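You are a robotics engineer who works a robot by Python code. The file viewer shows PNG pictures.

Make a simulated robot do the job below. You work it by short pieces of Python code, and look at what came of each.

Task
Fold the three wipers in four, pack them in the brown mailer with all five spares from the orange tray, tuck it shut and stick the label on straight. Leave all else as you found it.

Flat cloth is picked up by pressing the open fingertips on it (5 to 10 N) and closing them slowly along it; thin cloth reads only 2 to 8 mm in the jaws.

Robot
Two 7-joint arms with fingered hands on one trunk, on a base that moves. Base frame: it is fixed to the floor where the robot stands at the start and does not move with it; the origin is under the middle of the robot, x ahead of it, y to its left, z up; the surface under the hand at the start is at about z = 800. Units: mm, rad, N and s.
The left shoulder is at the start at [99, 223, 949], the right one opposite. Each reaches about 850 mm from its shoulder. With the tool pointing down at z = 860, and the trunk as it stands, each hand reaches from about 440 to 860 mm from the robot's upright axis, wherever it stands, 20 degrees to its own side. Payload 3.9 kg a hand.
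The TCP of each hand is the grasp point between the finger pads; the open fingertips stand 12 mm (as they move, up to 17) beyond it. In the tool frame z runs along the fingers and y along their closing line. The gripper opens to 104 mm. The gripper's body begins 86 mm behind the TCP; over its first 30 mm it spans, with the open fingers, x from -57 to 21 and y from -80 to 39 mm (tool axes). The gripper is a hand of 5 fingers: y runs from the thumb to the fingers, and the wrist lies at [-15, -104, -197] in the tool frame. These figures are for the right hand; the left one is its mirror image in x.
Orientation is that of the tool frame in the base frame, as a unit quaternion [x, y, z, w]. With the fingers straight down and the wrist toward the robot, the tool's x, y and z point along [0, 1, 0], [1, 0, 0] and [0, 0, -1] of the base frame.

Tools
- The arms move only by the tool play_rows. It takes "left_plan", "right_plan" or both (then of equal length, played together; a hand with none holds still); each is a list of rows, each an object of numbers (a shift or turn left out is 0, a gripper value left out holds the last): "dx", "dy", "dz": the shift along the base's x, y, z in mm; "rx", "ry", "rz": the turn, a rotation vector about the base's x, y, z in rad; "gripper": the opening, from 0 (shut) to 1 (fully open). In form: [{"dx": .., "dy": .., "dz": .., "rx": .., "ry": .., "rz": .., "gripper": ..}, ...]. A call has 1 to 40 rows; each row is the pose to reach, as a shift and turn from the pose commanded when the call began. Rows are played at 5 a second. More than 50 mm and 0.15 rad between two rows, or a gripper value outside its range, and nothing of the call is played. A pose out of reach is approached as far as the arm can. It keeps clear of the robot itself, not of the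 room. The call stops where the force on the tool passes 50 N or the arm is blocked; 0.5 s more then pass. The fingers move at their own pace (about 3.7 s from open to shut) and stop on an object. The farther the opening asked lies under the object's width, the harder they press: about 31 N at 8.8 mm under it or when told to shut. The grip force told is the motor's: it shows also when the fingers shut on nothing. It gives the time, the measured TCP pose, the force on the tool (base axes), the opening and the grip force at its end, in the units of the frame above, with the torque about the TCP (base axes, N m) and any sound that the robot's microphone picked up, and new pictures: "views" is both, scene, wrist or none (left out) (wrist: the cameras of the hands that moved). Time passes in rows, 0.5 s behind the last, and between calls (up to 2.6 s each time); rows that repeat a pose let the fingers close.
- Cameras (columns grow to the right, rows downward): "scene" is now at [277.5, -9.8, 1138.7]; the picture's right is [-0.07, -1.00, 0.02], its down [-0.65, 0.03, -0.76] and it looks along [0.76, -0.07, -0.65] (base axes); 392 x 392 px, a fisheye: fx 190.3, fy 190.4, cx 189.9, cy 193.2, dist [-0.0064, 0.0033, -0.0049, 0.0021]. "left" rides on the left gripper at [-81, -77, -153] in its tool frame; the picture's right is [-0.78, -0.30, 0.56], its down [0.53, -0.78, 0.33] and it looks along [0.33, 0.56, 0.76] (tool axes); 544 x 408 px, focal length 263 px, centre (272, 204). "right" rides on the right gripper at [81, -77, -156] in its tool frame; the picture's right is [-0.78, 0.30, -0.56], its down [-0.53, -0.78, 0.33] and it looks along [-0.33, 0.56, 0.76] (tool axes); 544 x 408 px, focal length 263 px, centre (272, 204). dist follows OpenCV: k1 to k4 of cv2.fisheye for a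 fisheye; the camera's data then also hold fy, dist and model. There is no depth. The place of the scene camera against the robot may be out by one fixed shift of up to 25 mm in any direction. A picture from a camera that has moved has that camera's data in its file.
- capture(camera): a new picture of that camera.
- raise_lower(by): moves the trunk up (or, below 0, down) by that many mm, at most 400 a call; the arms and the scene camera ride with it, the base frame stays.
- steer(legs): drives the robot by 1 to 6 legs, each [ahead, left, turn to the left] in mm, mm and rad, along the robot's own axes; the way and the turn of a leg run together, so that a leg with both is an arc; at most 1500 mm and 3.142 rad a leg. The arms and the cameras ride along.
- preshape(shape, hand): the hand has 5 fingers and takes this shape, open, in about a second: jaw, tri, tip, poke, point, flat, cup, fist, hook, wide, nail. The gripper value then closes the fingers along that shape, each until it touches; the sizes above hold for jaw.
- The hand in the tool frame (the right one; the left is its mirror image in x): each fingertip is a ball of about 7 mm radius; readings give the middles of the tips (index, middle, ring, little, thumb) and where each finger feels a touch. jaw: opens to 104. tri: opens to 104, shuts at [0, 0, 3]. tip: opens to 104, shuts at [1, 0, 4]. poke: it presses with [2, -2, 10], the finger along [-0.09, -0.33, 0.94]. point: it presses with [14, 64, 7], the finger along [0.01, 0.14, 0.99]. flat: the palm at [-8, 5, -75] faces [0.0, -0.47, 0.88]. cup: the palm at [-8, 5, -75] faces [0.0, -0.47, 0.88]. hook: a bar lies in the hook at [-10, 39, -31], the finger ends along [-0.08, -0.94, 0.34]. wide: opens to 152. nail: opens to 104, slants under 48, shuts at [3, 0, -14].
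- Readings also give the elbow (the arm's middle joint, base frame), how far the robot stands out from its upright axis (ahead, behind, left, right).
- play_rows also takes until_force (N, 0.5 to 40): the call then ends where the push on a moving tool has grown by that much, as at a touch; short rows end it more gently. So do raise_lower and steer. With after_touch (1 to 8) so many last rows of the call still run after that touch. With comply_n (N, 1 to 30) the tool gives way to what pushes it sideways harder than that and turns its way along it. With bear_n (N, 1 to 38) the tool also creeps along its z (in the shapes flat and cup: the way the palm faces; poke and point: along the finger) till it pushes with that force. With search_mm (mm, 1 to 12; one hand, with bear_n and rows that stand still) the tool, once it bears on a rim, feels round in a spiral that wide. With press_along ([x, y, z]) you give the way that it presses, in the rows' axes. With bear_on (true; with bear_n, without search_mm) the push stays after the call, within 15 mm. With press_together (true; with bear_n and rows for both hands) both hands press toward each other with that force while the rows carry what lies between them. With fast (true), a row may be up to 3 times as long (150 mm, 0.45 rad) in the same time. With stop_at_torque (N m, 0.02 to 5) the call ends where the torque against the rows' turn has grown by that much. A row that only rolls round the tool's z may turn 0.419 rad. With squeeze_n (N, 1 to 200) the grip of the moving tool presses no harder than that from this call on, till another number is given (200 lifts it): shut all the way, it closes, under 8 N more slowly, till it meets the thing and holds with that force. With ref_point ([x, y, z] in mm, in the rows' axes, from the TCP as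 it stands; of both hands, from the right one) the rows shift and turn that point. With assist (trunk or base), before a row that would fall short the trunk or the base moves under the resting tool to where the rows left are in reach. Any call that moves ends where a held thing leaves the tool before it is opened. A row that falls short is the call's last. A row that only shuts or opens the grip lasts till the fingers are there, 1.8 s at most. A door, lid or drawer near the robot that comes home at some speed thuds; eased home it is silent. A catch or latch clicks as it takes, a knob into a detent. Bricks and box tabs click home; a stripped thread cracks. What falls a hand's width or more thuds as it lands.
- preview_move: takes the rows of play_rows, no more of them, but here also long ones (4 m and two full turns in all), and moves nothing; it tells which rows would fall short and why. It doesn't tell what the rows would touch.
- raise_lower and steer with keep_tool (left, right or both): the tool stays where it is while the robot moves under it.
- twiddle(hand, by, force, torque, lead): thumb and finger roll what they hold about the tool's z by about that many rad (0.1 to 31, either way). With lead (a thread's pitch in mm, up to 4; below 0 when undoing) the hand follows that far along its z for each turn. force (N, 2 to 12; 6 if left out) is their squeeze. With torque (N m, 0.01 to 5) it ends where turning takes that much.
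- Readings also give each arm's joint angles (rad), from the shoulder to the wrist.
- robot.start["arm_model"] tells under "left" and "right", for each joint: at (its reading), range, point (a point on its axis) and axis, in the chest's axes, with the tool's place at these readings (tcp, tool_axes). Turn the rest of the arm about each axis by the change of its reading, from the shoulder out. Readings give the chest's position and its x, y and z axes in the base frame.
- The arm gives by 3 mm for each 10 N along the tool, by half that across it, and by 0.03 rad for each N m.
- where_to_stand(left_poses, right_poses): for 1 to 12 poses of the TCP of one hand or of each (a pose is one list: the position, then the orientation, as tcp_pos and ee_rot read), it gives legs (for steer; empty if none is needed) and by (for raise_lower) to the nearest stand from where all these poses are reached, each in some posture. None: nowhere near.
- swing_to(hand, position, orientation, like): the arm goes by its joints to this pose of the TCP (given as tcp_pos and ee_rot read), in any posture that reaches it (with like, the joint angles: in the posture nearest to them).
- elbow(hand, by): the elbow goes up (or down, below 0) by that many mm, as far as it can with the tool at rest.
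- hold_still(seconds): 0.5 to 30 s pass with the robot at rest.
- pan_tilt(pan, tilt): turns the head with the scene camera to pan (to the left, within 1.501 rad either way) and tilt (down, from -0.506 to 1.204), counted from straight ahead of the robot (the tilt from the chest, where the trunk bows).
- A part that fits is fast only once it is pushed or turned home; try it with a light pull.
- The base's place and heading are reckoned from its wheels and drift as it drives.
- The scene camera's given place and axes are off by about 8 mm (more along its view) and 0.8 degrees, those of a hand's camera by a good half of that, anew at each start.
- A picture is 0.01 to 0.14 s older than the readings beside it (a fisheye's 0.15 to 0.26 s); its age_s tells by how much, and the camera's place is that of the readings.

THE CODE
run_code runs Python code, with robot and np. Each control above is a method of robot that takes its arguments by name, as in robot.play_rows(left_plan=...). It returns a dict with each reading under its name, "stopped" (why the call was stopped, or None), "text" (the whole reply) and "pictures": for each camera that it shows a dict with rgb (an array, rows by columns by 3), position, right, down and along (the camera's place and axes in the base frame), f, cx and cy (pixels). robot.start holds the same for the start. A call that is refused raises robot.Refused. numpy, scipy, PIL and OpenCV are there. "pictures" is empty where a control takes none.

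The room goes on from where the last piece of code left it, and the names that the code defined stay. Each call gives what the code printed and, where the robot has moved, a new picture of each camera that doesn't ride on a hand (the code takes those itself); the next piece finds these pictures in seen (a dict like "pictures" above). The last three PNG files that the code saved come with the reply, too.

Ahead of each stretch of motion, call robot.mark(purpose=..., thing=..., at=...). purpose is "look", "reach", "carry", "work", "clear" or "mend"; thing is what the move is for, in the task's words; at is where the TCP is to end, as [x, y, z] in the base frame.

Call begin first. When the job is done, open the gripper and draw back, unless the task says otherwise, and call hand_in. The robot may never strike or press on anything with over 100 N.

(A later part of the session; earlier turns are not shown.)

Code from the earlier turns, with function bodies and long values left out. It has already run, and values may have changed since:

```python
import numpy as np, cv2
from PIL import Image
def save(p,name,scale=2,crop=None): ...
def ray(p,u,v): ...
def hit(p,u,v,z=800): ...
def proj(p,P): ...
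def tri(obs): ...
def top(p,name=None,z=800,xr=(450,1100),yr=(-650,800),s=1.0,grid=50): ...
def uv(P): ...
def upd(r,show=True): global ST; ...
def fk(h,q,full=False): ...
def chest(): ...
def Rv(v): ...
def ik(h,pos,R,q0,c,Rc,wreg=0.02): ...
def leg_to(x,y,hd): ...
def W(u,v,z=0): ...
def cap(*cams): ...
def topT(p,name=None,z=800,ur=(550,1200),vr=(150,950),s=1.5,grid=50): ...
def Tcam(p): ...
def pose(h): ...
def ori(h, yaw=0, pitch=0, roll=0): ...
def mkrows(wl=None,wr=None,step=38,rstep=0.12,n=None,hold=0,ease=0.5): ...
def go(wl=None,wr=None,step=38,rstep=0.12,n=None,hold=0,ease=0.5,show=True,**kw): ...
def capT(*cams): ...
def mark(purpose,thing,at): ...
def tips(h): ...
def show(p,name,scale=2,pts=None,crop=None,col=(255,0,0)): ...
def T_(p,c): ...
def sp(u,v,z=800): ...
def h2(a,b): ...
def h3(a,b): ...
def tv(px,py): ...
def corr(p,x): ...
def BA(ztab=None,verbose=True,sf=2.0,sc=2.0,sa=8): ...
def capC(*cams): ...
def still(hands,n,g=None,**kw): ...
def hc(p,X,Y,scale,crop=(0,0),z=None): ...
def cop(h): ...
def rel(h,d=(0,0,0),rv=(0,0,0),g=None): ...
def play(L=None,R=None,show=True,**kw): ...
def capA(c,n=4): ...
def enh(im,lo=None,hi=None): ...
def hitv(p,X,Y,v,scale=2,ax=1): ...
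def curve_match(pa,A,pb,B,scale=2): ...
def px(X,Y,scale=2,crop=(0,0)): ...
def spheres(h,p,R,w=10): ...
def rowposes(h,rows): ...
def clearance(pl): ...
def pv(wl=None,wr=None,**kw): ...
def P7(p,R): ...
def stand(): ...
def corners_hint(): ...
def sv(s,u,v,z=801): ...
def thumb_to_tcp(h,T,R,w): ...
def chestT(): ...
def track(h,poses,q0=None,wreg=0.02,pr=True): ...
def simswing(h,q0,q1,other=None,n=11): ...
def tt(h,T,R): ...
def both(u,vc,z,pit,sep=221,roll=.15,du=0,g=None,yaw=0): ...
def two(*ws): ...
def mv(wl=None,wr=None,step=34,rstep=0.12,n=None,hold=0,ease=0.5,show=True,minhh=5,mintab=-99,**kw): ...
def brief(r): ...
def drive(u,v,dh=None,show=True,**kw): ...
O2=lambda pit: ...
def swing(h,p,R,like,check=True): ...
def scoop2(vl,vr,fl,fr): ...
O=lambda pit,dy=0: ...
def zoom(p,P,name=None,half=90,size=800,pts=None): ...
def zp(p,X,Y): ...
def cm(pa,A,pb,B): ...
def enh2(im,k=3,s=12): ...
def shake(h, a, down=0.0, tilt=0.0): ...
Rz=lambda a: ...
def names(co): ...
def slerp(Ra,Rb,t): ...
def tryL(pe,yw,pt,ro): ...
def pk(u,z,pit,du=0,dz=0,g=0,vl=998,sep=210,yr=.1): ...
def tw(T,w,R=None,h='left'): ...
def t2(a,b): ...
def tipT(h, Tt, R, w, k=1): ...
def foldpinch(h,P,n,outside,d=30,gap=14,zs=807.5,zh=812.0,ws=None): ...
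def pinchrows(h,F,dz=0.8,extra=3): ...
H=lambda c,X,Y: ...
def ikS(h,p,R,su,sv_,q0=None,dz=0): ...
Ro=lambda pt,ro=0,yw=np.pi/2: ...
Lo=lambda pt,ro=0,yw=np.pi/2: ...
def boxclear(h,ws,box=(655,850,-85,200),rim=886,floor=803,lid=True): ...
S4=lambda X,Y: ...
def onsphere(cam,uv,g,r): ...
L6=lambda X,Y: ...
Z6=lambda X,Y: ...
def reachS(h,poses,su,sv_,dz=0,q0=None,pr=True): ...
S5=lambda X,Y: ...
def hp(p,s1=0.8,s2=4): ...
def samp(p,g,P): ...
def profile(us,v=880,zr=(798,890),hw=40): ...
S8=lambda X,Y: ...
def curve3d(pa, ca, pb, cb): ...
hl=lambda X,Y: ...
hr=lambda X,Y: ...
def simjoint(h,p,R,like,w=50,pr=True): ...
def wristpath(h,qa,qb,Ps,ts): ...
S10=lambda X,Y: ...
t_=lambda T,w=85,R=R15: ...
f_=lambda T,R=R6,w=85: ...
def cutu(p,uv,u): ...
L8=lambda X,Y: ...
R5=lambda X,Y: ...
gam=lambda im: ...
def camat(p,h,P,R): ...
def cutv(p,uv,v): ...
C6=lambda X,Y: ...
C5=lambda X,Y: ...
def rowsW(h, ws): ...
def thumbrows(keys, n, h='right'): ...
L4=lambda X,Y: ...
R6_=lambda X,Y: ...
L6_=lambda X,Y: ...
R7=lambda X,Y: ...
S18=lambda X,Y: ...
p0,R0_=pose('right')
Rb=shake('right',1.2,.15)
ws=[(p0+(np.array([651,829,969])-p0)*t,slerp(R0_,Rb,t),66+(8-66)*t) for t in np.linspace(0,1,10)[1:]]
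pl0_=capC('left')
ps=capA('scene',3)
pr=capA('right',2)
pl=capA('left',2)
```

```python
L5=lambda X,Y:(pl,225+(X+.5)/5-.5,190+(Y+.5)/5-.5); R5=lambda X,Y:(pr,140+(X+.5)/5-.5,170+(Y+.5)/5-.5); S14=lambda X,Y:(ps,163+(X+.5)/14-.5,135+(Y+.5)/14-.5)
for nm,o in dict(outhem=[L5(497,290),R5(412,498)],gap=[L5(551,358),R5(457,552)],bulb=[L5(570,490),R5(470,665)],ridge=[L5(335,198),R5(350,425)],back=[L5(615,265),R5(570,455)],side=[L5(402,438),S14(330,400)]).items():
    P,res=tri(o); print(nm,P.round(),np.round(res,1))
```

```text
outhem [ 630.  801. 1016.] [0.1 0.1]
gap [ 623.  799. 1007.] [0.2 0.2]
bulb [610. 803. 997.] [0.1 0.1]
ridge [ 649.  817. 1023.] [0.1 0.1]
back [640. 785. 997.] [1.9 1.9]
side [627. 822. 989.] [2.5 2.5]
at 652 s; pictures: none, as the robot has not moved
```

```python
Rc_=shake('right',.7,.15); ax=np.array([np.cos(.7),np.sin(.7),0])
Pc=np.array([629,802,1002.])
mark('mend','pink wiper',Pc-40*ax)
mv(None,[(Pc-42*ax+np.array([6,-8,4]),shake('right',.85,.15),54),(Pc,Rc_,54)],step=15,minhh=0)
pl0_=capC('left')
play(None,[rel('right',(0,0,0),g=8) for i in range(7)])
pl1_=capC('left')
mv(None,[(Pc-14*ax+[0,0,2],Rc_,8),(Pc-32*ax+[2,-3,4],Rc_,8)],step=7,minhh=-5)
pr=capA('right',2); pl=capA('left',2)
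Image.fromarray(np.hstack([show(pl0_,None,4,crop=(225,190,425,370)),show(pl1_,None,4,crop=(225,190,425,370))])).save('l0.png'); show(pl,'l.png',5,crop=(225,190,425,400)); show(pr,'r.png',5,crop=(140,170,330,380))
```

```text
7 rows hand-hand (9, 6, 17, 16)  table (np.float64(154.6), 6, 'right', 15)
t=654.4 stopped=None
 L uvz[ 651.25  832.34 1002.3 ] z^[0.16, -0.22, -0.96] y^[0.99, 0.06, 0.15] F[-0.24  0.26 -0.3 ] w=0.0 g=30.7 q=[1.8, 0.5, -1.8, 2.0, 0.8, -1.2, 1.8]
 R uvz[ 628.87  801.84 1002.2 ] z^[0.75, 0.64, -0.15] y^[0.65, -0.76, 0.0] F[-1.04  1.45 -0.7 ] w=51.2 g=0.1 q=[0.1, -0.1, -0.6, 2.1, -0.7, -0.9, 2.0]
t=657.1 stopped=None
 L uvz[ 651.23  832.44 1002.3 ] z^[0.16, -0.22, -0.96] y^[0.99, 0.06, 0.15] F[-0.46  0.33 -0.4 ] w=0.0 g=30.7 q=[1.8, 0.5, -1.8, 2.0, 0.8, -1.2, 1.8]
 R uvz[ 628.44  801.36 1001.5 ] z^[0.75, 0.64, -0.15] y^[0.65, -0.76, 0.0] F[-1.08  1.04 -0.5 ] w=0.0 g=0.9 q=[0.1, -0.1, -0.6, 2.1, -0.7, -0.9, 2.0]
  > left_mean force: [-0.29, 0.52, -0.31]
  > right_mean force: [-0.8, 1.31, -0.58]
6 rows hand-hand (15, 0, 16, 16)  table (np.float64(154.9), 0, 'right', 15)
t=659.1 stopped=None
 L uvz[ 650.95  831.68 1002.4 ] z^[0.16, -0.21, -0.96] y^[0.99, 0.06, 0.15] F[-1.77 -0.99  0.1 ] w=0.0 g=31.3 q=[1.8, 0.5, -1.8, 2.0, 0.8, -1.2, 1.8]
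 R uvz[ 607.43  778.78 1006.3 ] z^[0.76, 0.63, -0.15] y^[0.64, -0.77, 0.0] F[ 0.58  2.72 -0.7 ] w=0.0 g=0.9 q=[0.1, 0.1, -0.7, 2.2, -0.7, -1.0, 2.2]
at 659 s; pictures: scene, l0.png, l.png, r.png
```

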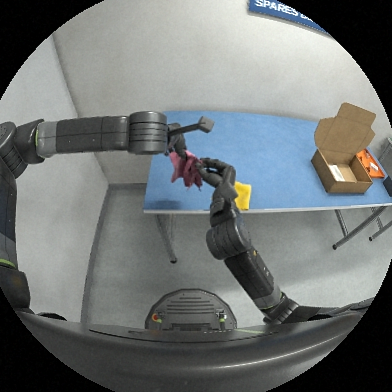

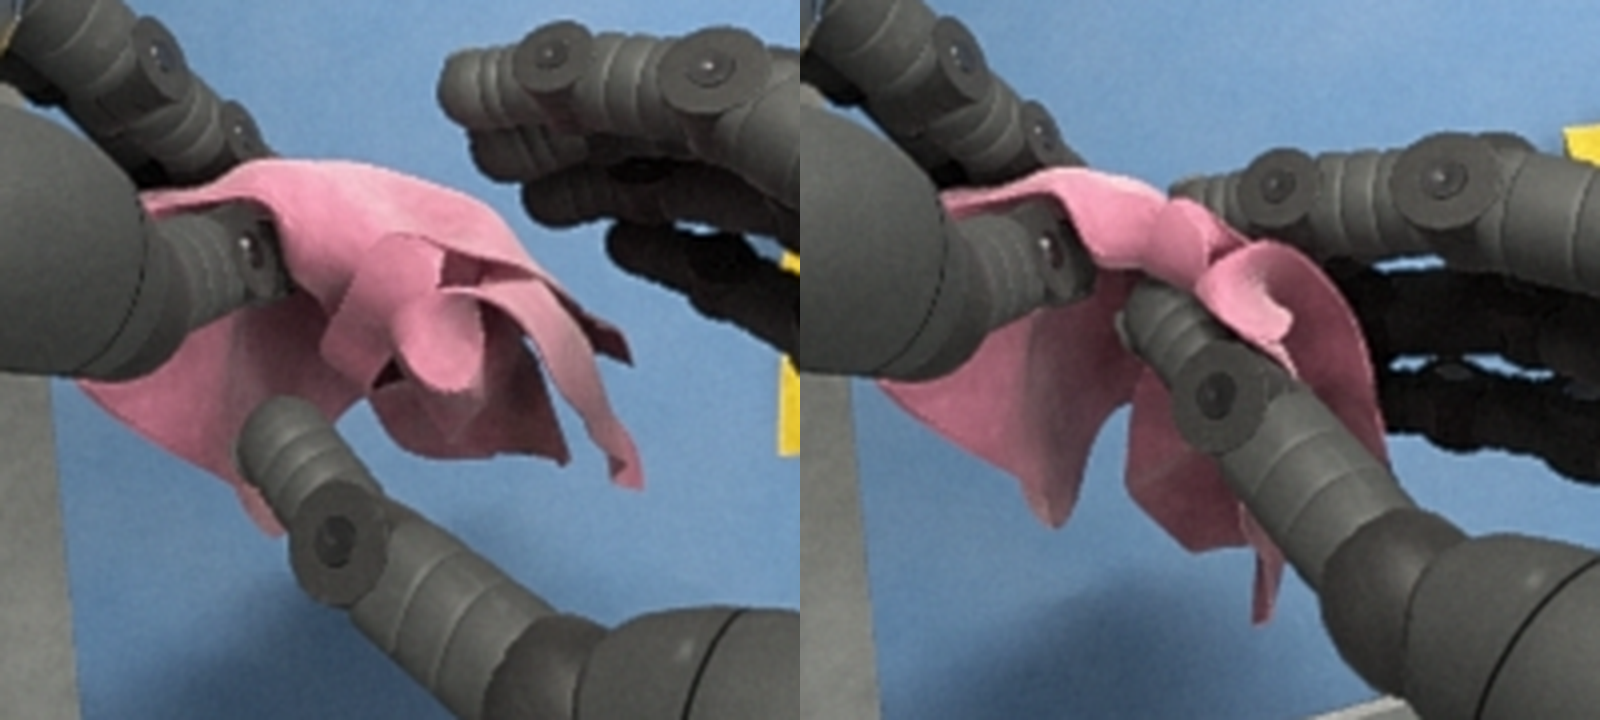

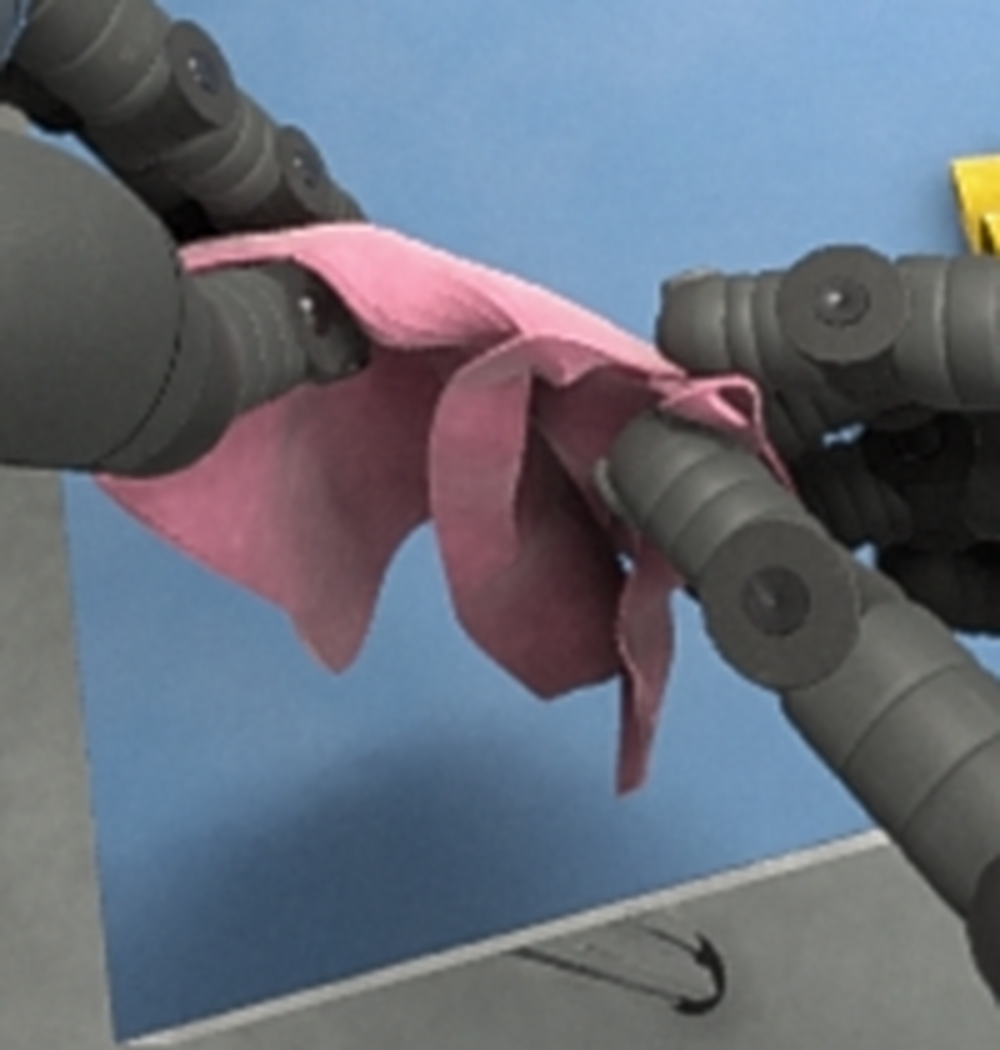

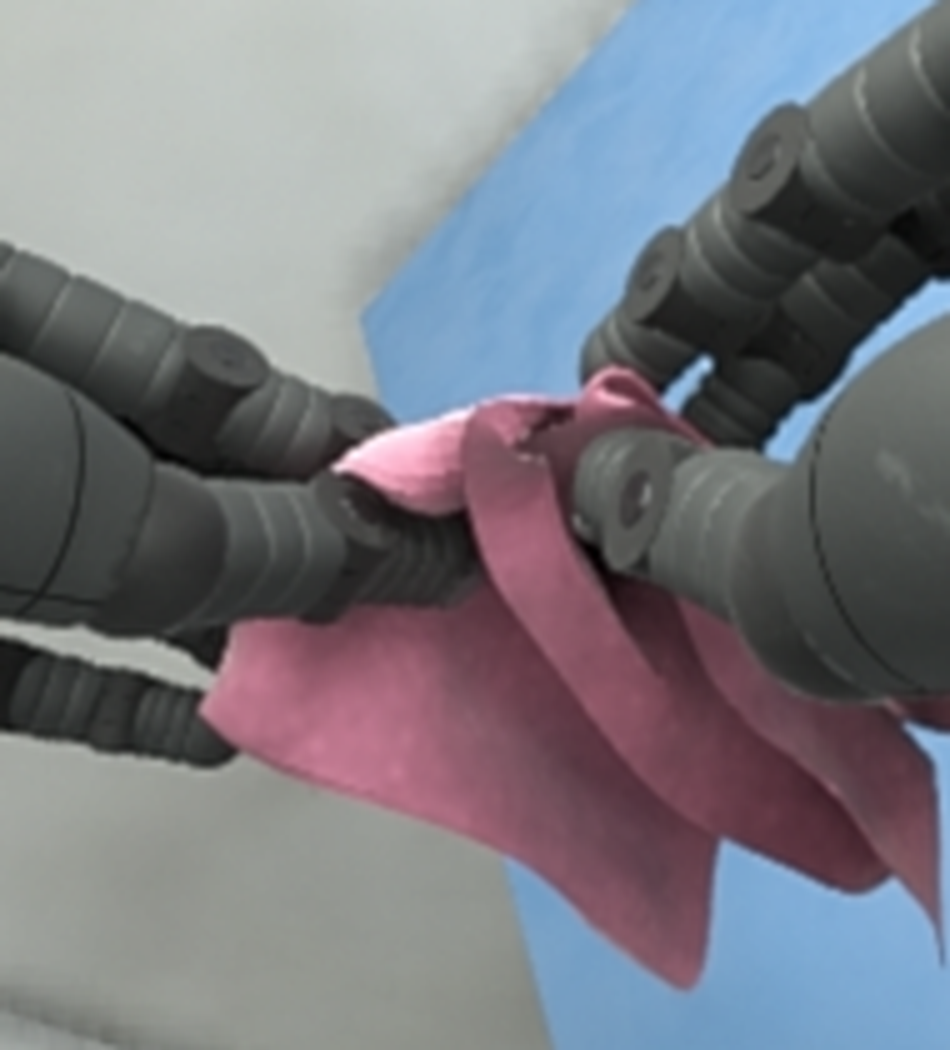

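```python
mv(None,[(Pc-28*ax+[2,-3,3],Rc_,30),(Pc-28*ax+[2,-3,3],Rc_,50)],n=5,minhh=-5)
ps=capA('scene',3); pr=capA('right',2); pl=capA('left',2)
show(pl,'l.png',5,crop=(225,190,425,400)); show(pr,'r.png',5,crop=(140,170,330,380)); show(ps,'s.png',14,crop=(163,135,233,195))
```

```text
5 rows hand-hand (31, 4, 17, 16)  table (np.float64(157.6), 4, 'right', 15)
t=661.3 stopped=None
 L uvz[ 651.3   832.04 1002.3 ] z^[0.16, -0.21, -0.96] y^[0.99, 0.06, 0.15] F[0.04 0.41 0.  ] w=0.0 g=31.9 q=[1.8, 0.5, -1.8, 2.0, 0.8, -1.2, 1.8]
 R uvz[ 608.71  780.3  1005.7 ] z^[0.76, 0.64, -0.15] y^[0.65, -0.76, -0.0] F[-1.32  1.31 -0.7 ] w=48.8 g=0.1 q=[0.2, 0.2, -0.7, 2.2, -0.7, -1.1, 2.2]
  > left_mean force: [0.1, 0.31, -0.03]
  > right_mean force: [-1.1, 1.49, -0.6]
at 662 s; pictures: scene, l.png, r.png, s.png
```

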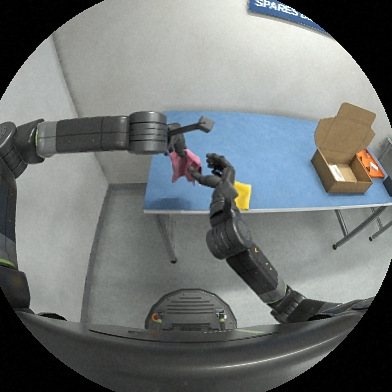

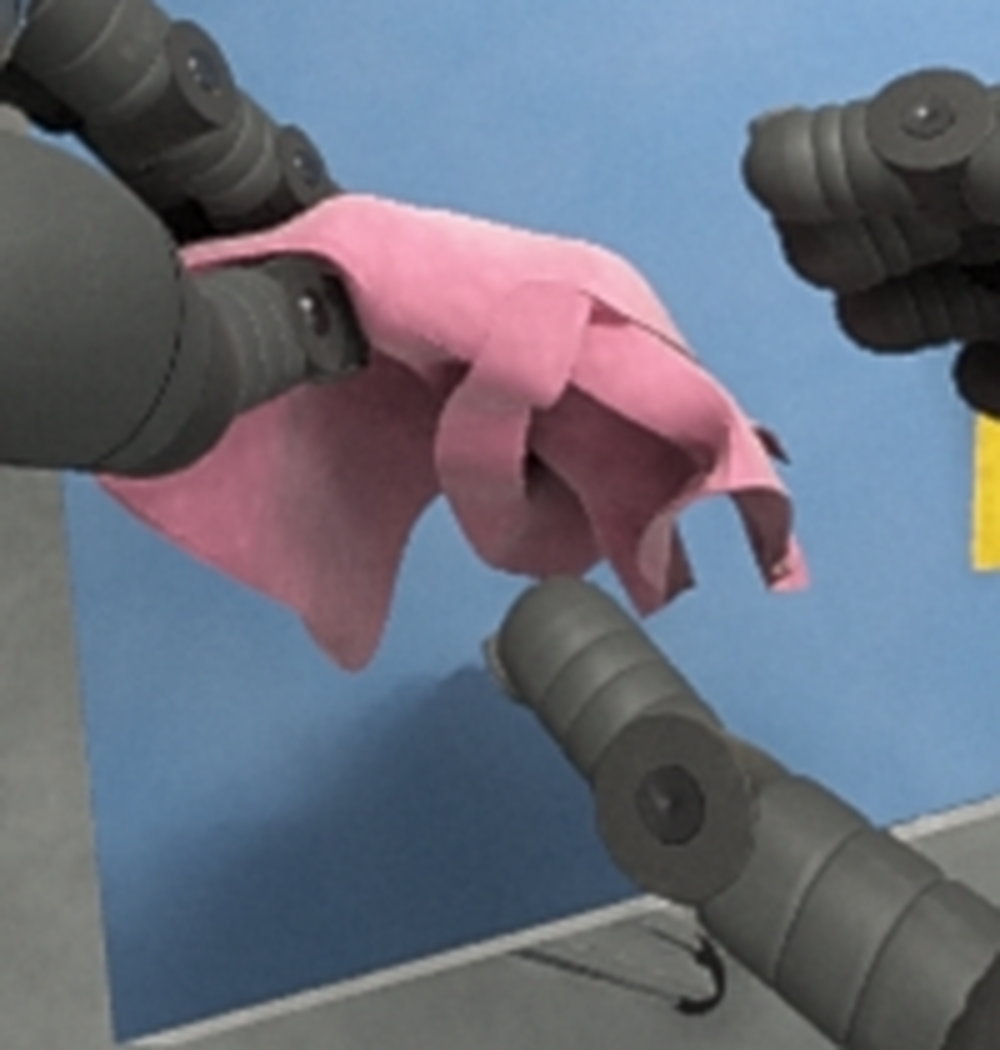

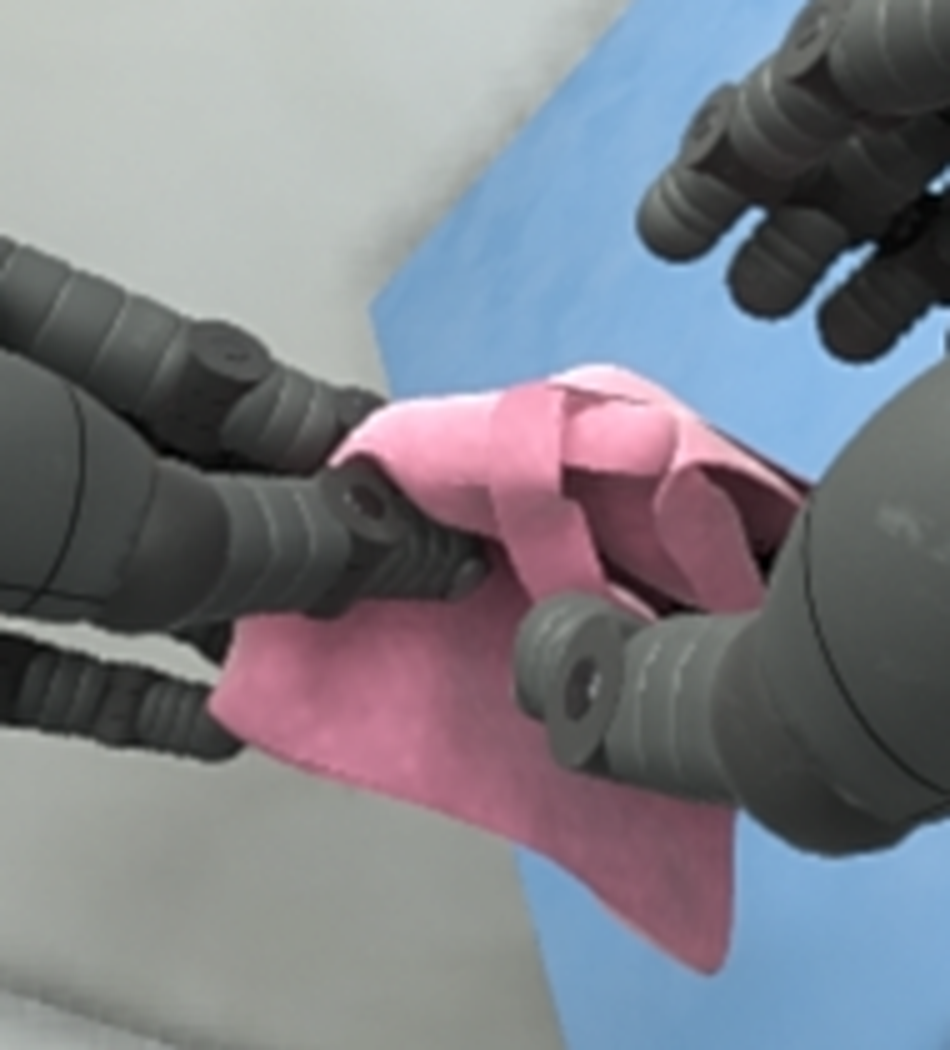

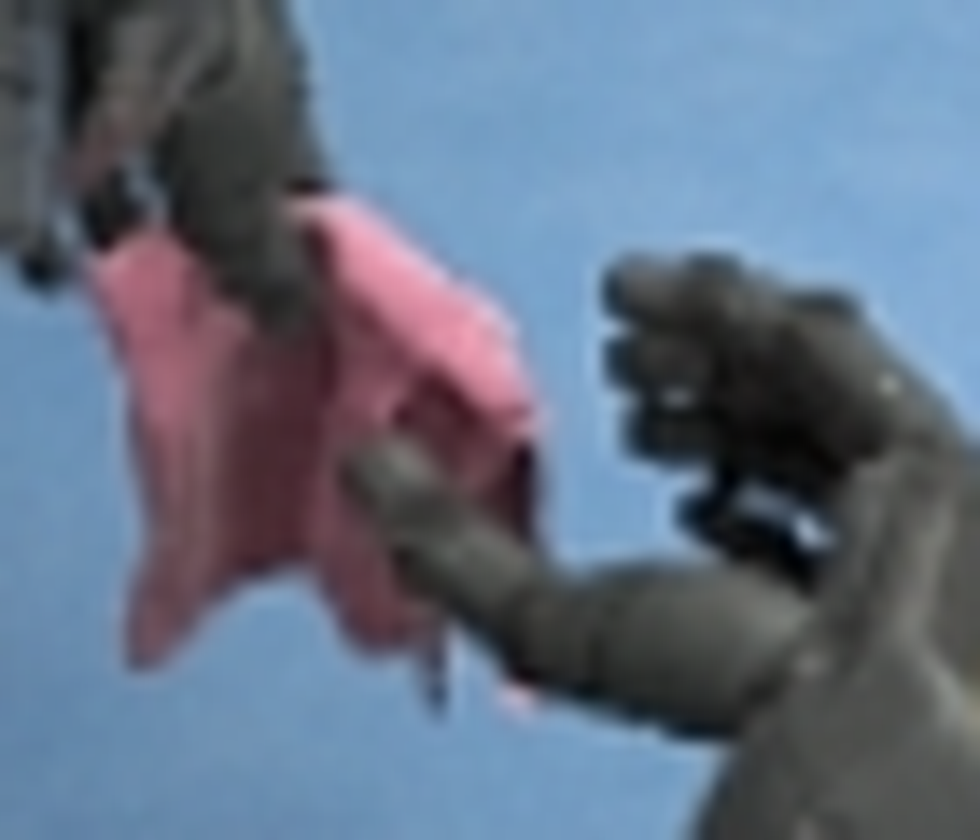

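```python
Pd=np.array([632,805,1006.])
mv(None,[(Pd,Rc_,44)],step=14,minhh=-3)
play(None,[rel('right',(0,0,0),g=9) for i in range(6)])
pl1_=capC('left')
mv(None,[(Pd-14*ax+[0,0,1],Rc_,9),(Pd-30*ax+[1,-2,1],Rc_,9)],step=7,minhh=-5)
pr=capA('right',2); pl=capA('left',2)
show(pl1_,'l0.png',4,crop=(225,190,425,370)); show(pl,'l.png',5,crop=(225,190,425,400)); show(pr,'r.png',5,crop=(140,170,330,380))
```

```text
3 rows hand-hand (3, 2, 17, 16)  table (np.float64(158.2), 0, 'right', 15)
t=662.6 stopped=None
 L uvz[ 651.59  832.09 1002.2 ] z^[0.16, -0.22, -0.96] y^[0.99, 0.06, 0.15] F[-0.18  0.48  0.  ] w=0.0 g=30.6 q=[1.8, 0.5, -1.8, 2.0, 0.8, -1.2, 1.8]
 R uvz[ 632.73  805.59 1005.2 ] z^[0.76, 0.64, -0.15] y^[0.64, -0.76, 0.0] F[-1.49  1.08 -0.5 ] w=43.5 g=0.0 q=[0.3, 0.2, -0.8, 2.1, -0.7, -1.2, 2.3]
t=664.9 stopped=None
 L uvz[ 651.58  832.19 1002.3 ] z^[0.16, -0.21, -0.96] y^[0.99, 0.06, 0.15] F[-0.27  1.07  0.1 ] w=0.0 g=31.0 q=[1.8, 0.5, -1.8, 2.0, 0.8, -1.2, 1.8]
 R uvz[ 632.2  805.1 1005.3] z^[0.76, 0.64, -0.15] y^[0.64, -0.76, 0.0] F[-1.03  0.75 -0.6 ] w=4.2 g=1.0 q=[0.3, 0.2, -0.8, 2.1, -0.7, -1.2, 2.3]
  > left_mean force: [-0.37, 0.91, 0.05]
  > right_mean force: [-0.82, 1.08, -0.69]
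5 rows hand-hand (11, 0, 17, 16)  table (np.float64(158.7), 0, 'right', 15)
t=667.3 stopped=None
 L uvz[ 651.31  831.94 1002.3 ] z^[0.16, -0.21, -0.96] y^[0.99, 0.06, 0.15] F[-0.84  0.17  0.2 ] w=0.0 g=30.9 q=[1.8, 0.5, -1.8, 2.0, 0.8, -1.2, 1.8]
 R uvz[ 610.2   784.89 1007.2 ] z^[0.76, 0.64, -0.15] y^[0.64, -0.76, 0.0] F[-0.65  1.52 -0.6 ] w=0.0 g=0.9 q=[0.3, 0.3, -0.8, 2.2, -0.7, -1.2, 2.3]
at 668 s; pictures: scene, l0.png, l.png, r.png
```

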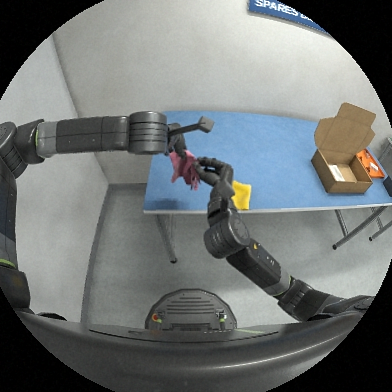

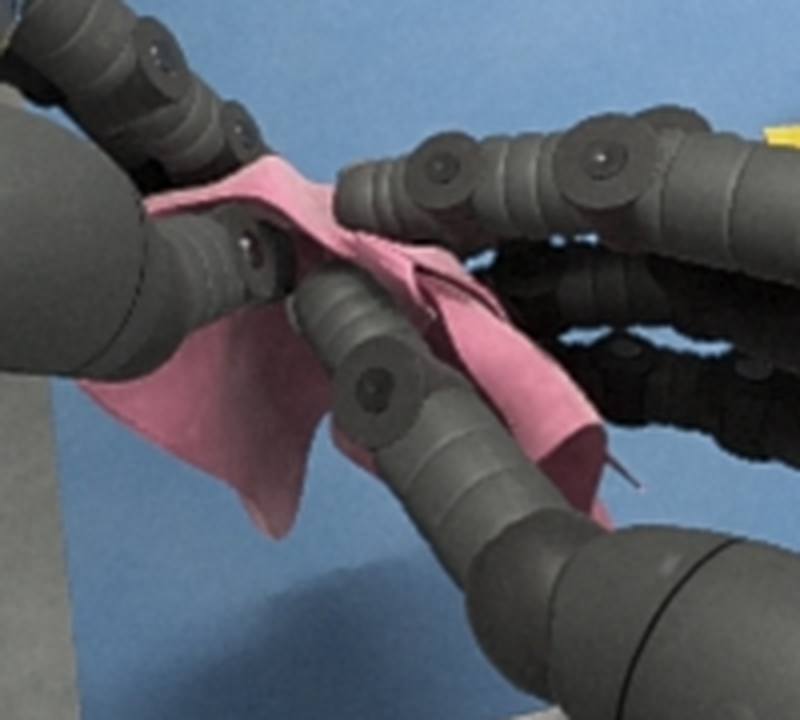

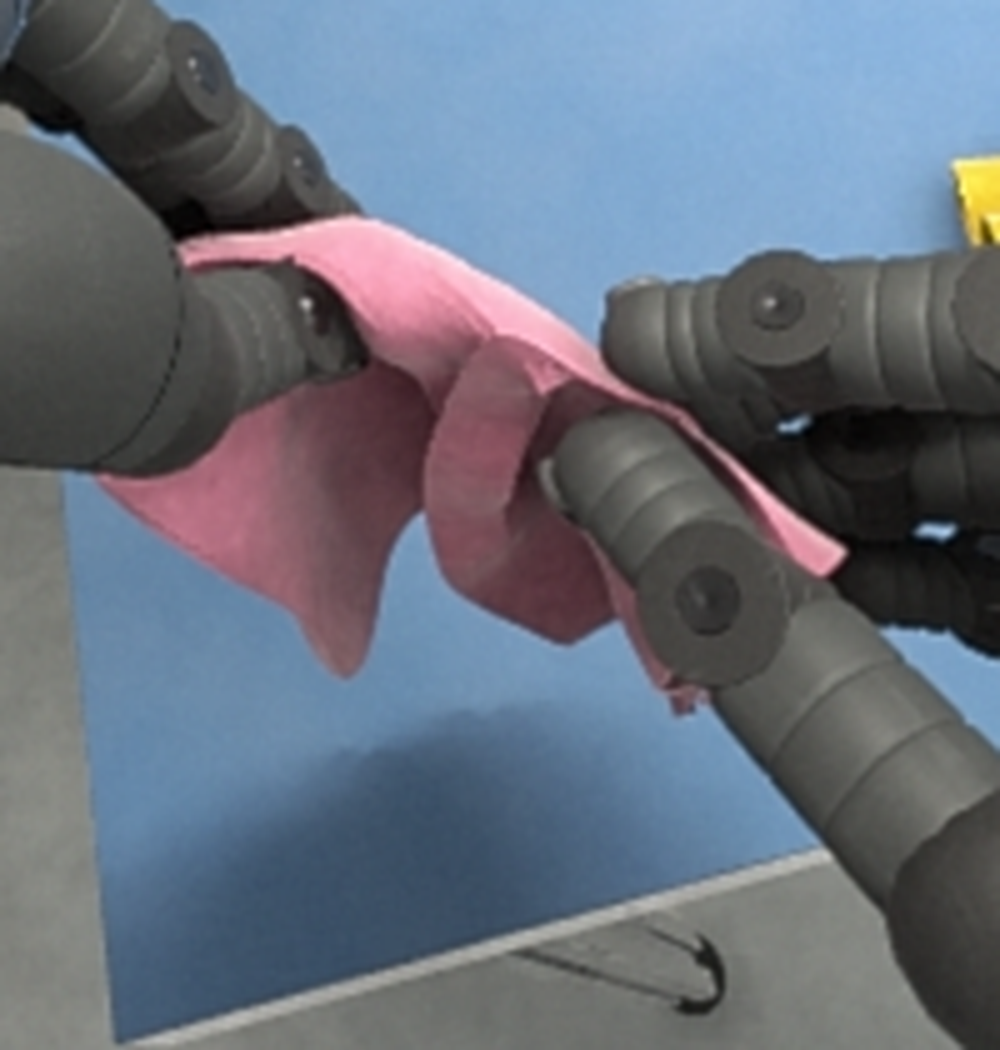

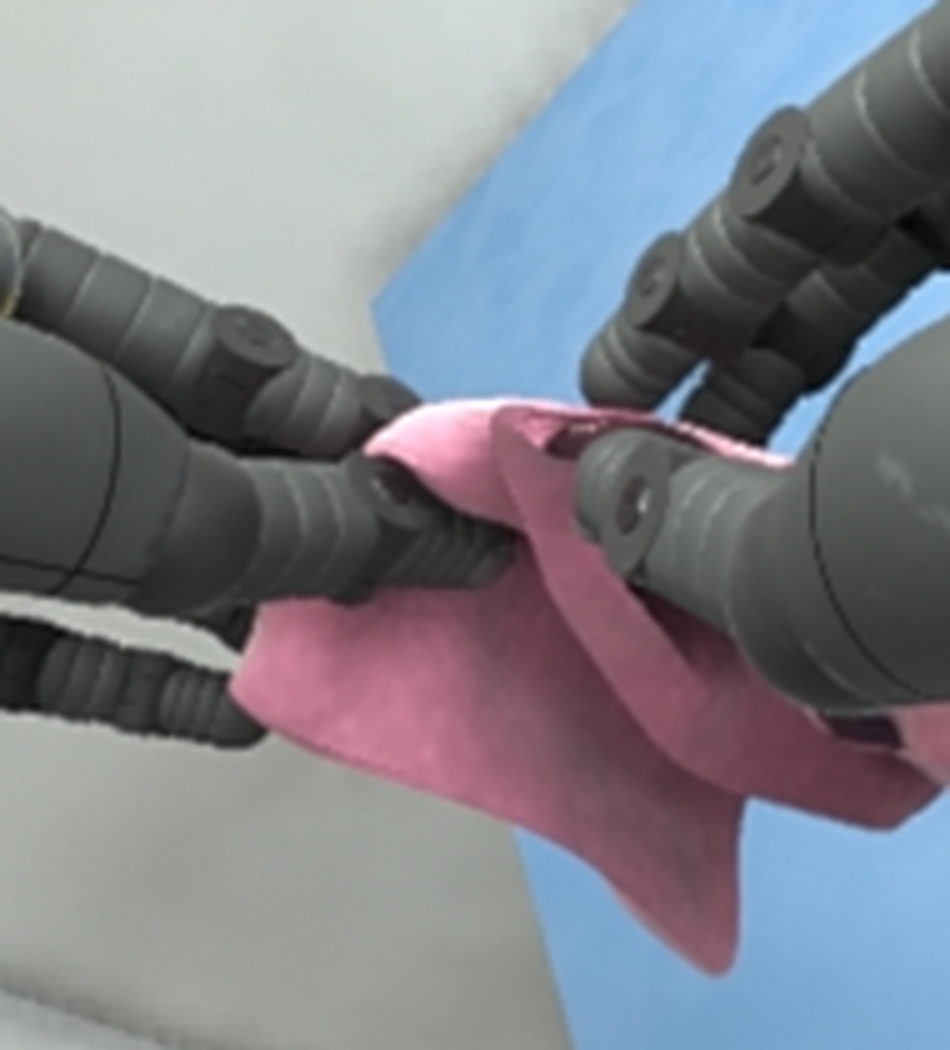

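```python
Rc2=shake('right',.85,.15)
mark('reach','pink wiper',(632,800,958))
mv(None,[((604,776,1004),Rc_,45),((594,754,980),Rc2,64),((598,755,960),Rc2,64)],step=14,minhh=-5)
ps=capA('scene',3); pr=capA('right',2); pl=capA('left',2)
show(pl,'l.png',5,crop=(225,190,425,400)); show(pr,'r.png',5,crop=(130,140,330,370)); show(ps,'s.png',14,crop=(163,135,233,195))
```

```text
6 rows hand-hand (36, 0, 17, 16)  table (np.float64(112.6), 5, 'right', 15)
t=670.3 stopped=None
 L uvz[ 651.28  831.53 1002.3 ] z^[0.16, -0.21, -0.96] y^[0.99, 0.06, 0.15] F[-0.37  0.45 -0.1 ] w=0.0 g=31.5 q=[1.8, 0.5, -1.8, 2.0, 0.8, -1.2, 1.8]
 R uvz[597.79 754.76 959.9 ] z^[0.65, 0.74, -0.15] y^[0.75, -0.66, -0.0] F[-1.09  1.14 -0.5 ] w=64.6 g=0.0 q=[0.1, 0.5, -0.7, 2.2, -0.6, -0.9, 2.5]
at 670 s; pictures: scene, l.png, r.png, s.png
```

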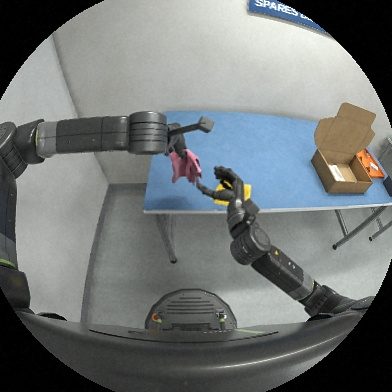

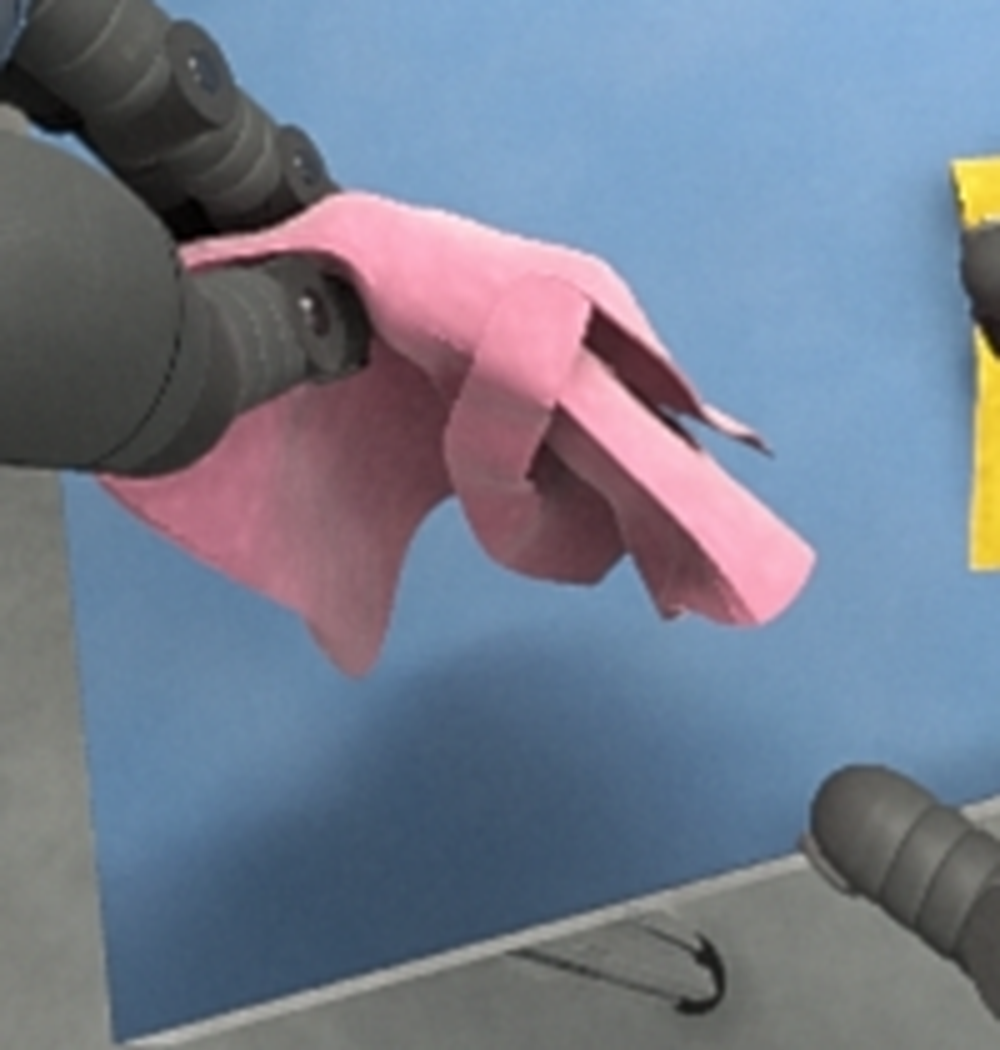

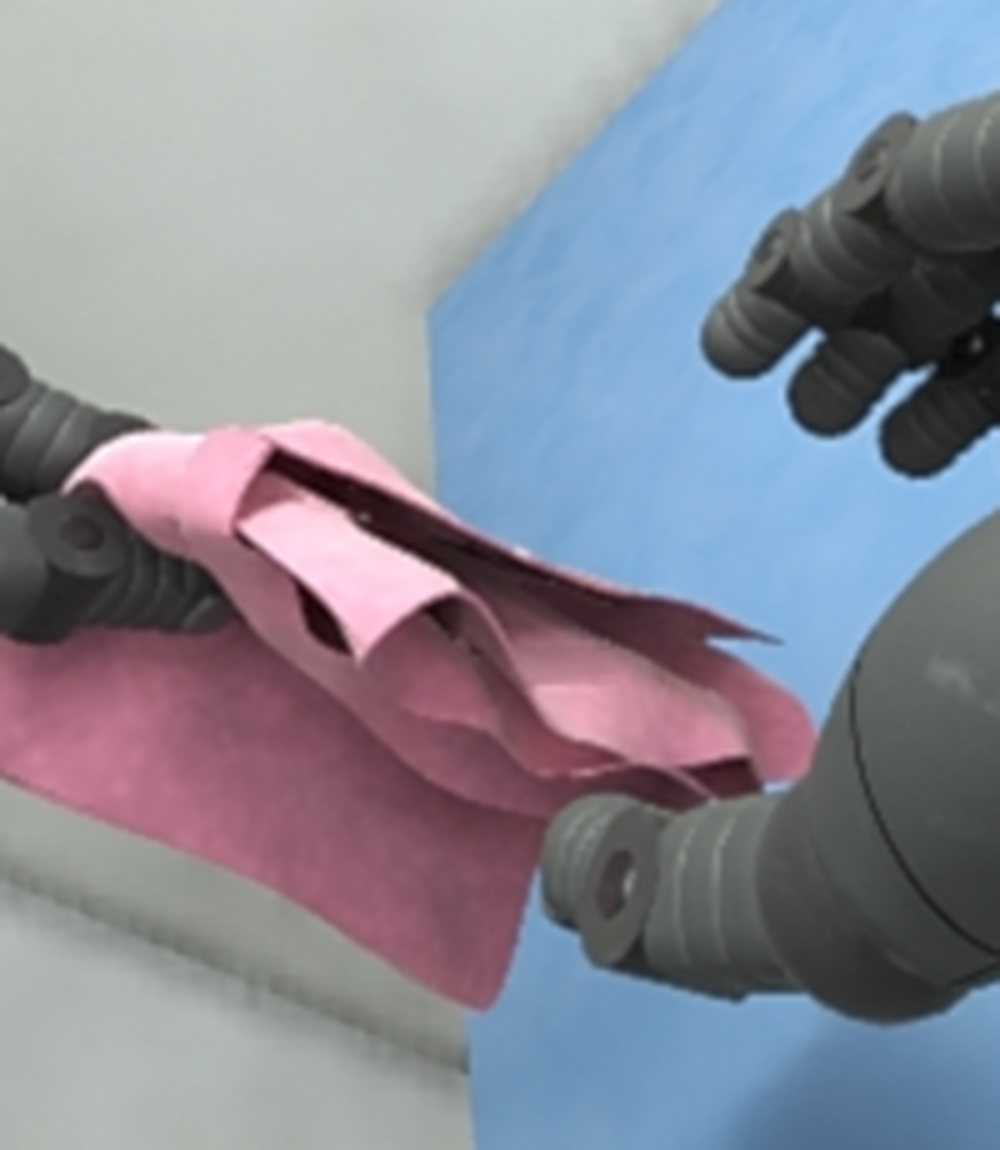

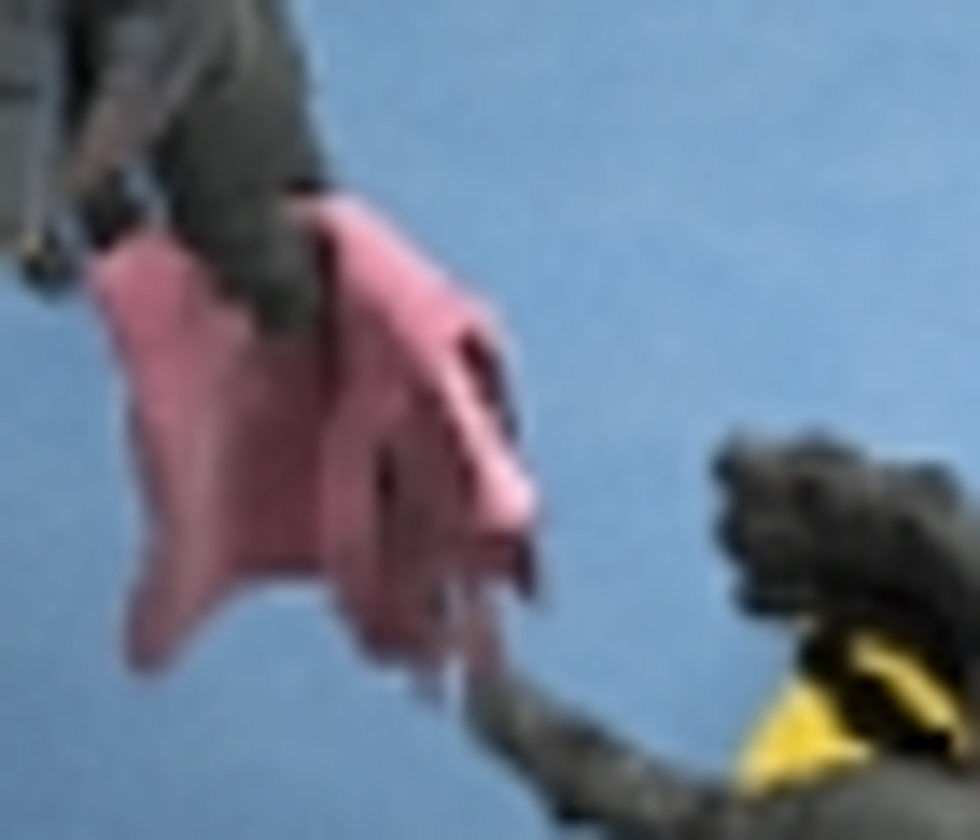

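```python
R5=lambda X,Y:(pr,130+(X+.5)/5-.5,140+(Y+.5)/5-.5)
print('top hem',curve3d(R5,[(272,442),(400,497),(530,563),(640,600),(780,641)],L5,[(590,298),(640,335),(690,385),(705,412),(745,437),(773,455)]))
print('bottom hem',curve3d(R5,[(185,545),(250,620),(350,705),(440,785),(545,818)],L5,[(490,310),(465,385),(445,440),(460,510),(505,570),(600,583),(625,550)]))
print('inner top',tri([L5(815,555),R5(455,590)]),tri([L5(755,627),R5(357,665)]))
print('inner hems',curve3d(R5,[(500,650),(545,725),(640,762),(750,762)],S14,[(530,520),(500,560),(465,590),(455,650),(455,715)]))
print('corners',tri([L5(665,617),R5(750,760),S14(452,715)]),tri([L5(685,610),R5(762,790)]), tri([L5(773,455),R5(780,641),S14(540,600)]))
```

```text
top hem [(array([ 627.9,  790.3, 1009.5]), 0.7), (array([631.9, 787.6, 987.2]), 0.05), (array([628.4, 783.1, 963.9]), 0.06), (array([640. , 782.7, 935.9]), 0.07), (array([662.3, 782.4, 888.7]), 0.1)]
bottom hem [(array([ 623.8,  808.9, 1009.9]), 0.05), (array([626. , 816.1, 993.2]), 0.05), (array([602.2, 804.2, 982.7]), 0.05), (array([615.5, 818.4, 953.4]), 0.06), (array([622.6, 819.4, 928.1]), 0.08)]
inner top (array([595.48, 777.56, 987.12]), [0.8254638573135281, 0.8259059932545265]) (array([587.51, 788.47, 993.96]), [0.04226285561077425, 0.049919407273235857])
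inner hems [(array([601.6, 784.2, 972.4]), 0.06), (array([604.9, 792.8, 955.2]), 0.06), (array([612. , 794.2, 931.7]), 0.07), (array([631.4, 793.7, 897.9]), 0.08)]
corners (array([620.08, 796.56, 900.94]), [8.44936786463891, 8.762576449944783, 4.275387492001395]) (array([621.48, 797.1 , 896.98]), [4.662972369806155, 4.662901933115633]) (array([637.58, 773.78, 910.43]), [1.652445771297808, 1.5724685641810427, 2.5283787695067774])
at 670 s; pictures: none, as the robot has not moved
```

```python
Rc2=shake('right',.78,.15)
mv(None,[((612,782,956),Rc2,64),((635,805,953),Rc2,64)],step=14,minhh=0,show=False)
pl1_=capC('left'); pr1_=capC('right')
still(['right'],12,g=0)
pr=capA('right',2); pl=capA('left',2); print(tips('right').round())
show(pl1_,'l0.png',4,crop=(225,190,425,400)); show(pl,'l.png',4,crop=(225,190,425,400)); show(pr,'r.png',5,crop=(130,140,330,370))
```

```text
t=677.5 stopped=None
 L uvz[ 651.4   832.06 1002.2 ] z^[0.16, -0.21, -0.96] y^[0.99, 0.06, 0.15] F[-0.75  0.89  0.  ] w=0.0 g=30.7 q=[1.8, 0.5, -1.8, 2.0, 0.8, -1.2, 1.8]
 R uvz[635.3  804.68 953.4 ] z^[0.7, 0.7, -0.15] y^[0.71, -0.71, -0.01] F[-0.96  0.96 -0.6 ] w=0.0 g=31.4 q=[0.2, 0.3, -0.8, 2.0, -0.7, -0.9, 2.5]
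  > left_mean force: [-0.46, 0.82, 0.0]
  > right_mean force: [-1.01, 1.26, -0.58]
[[643. 805. 959.]
 [641. 803. 943.]
 [633. 802. 925.]
 [623. 791. 912.]
 [632. 815. 954.]]
at 678 s; pictures: scene, l0.png, l.png, r.png
```

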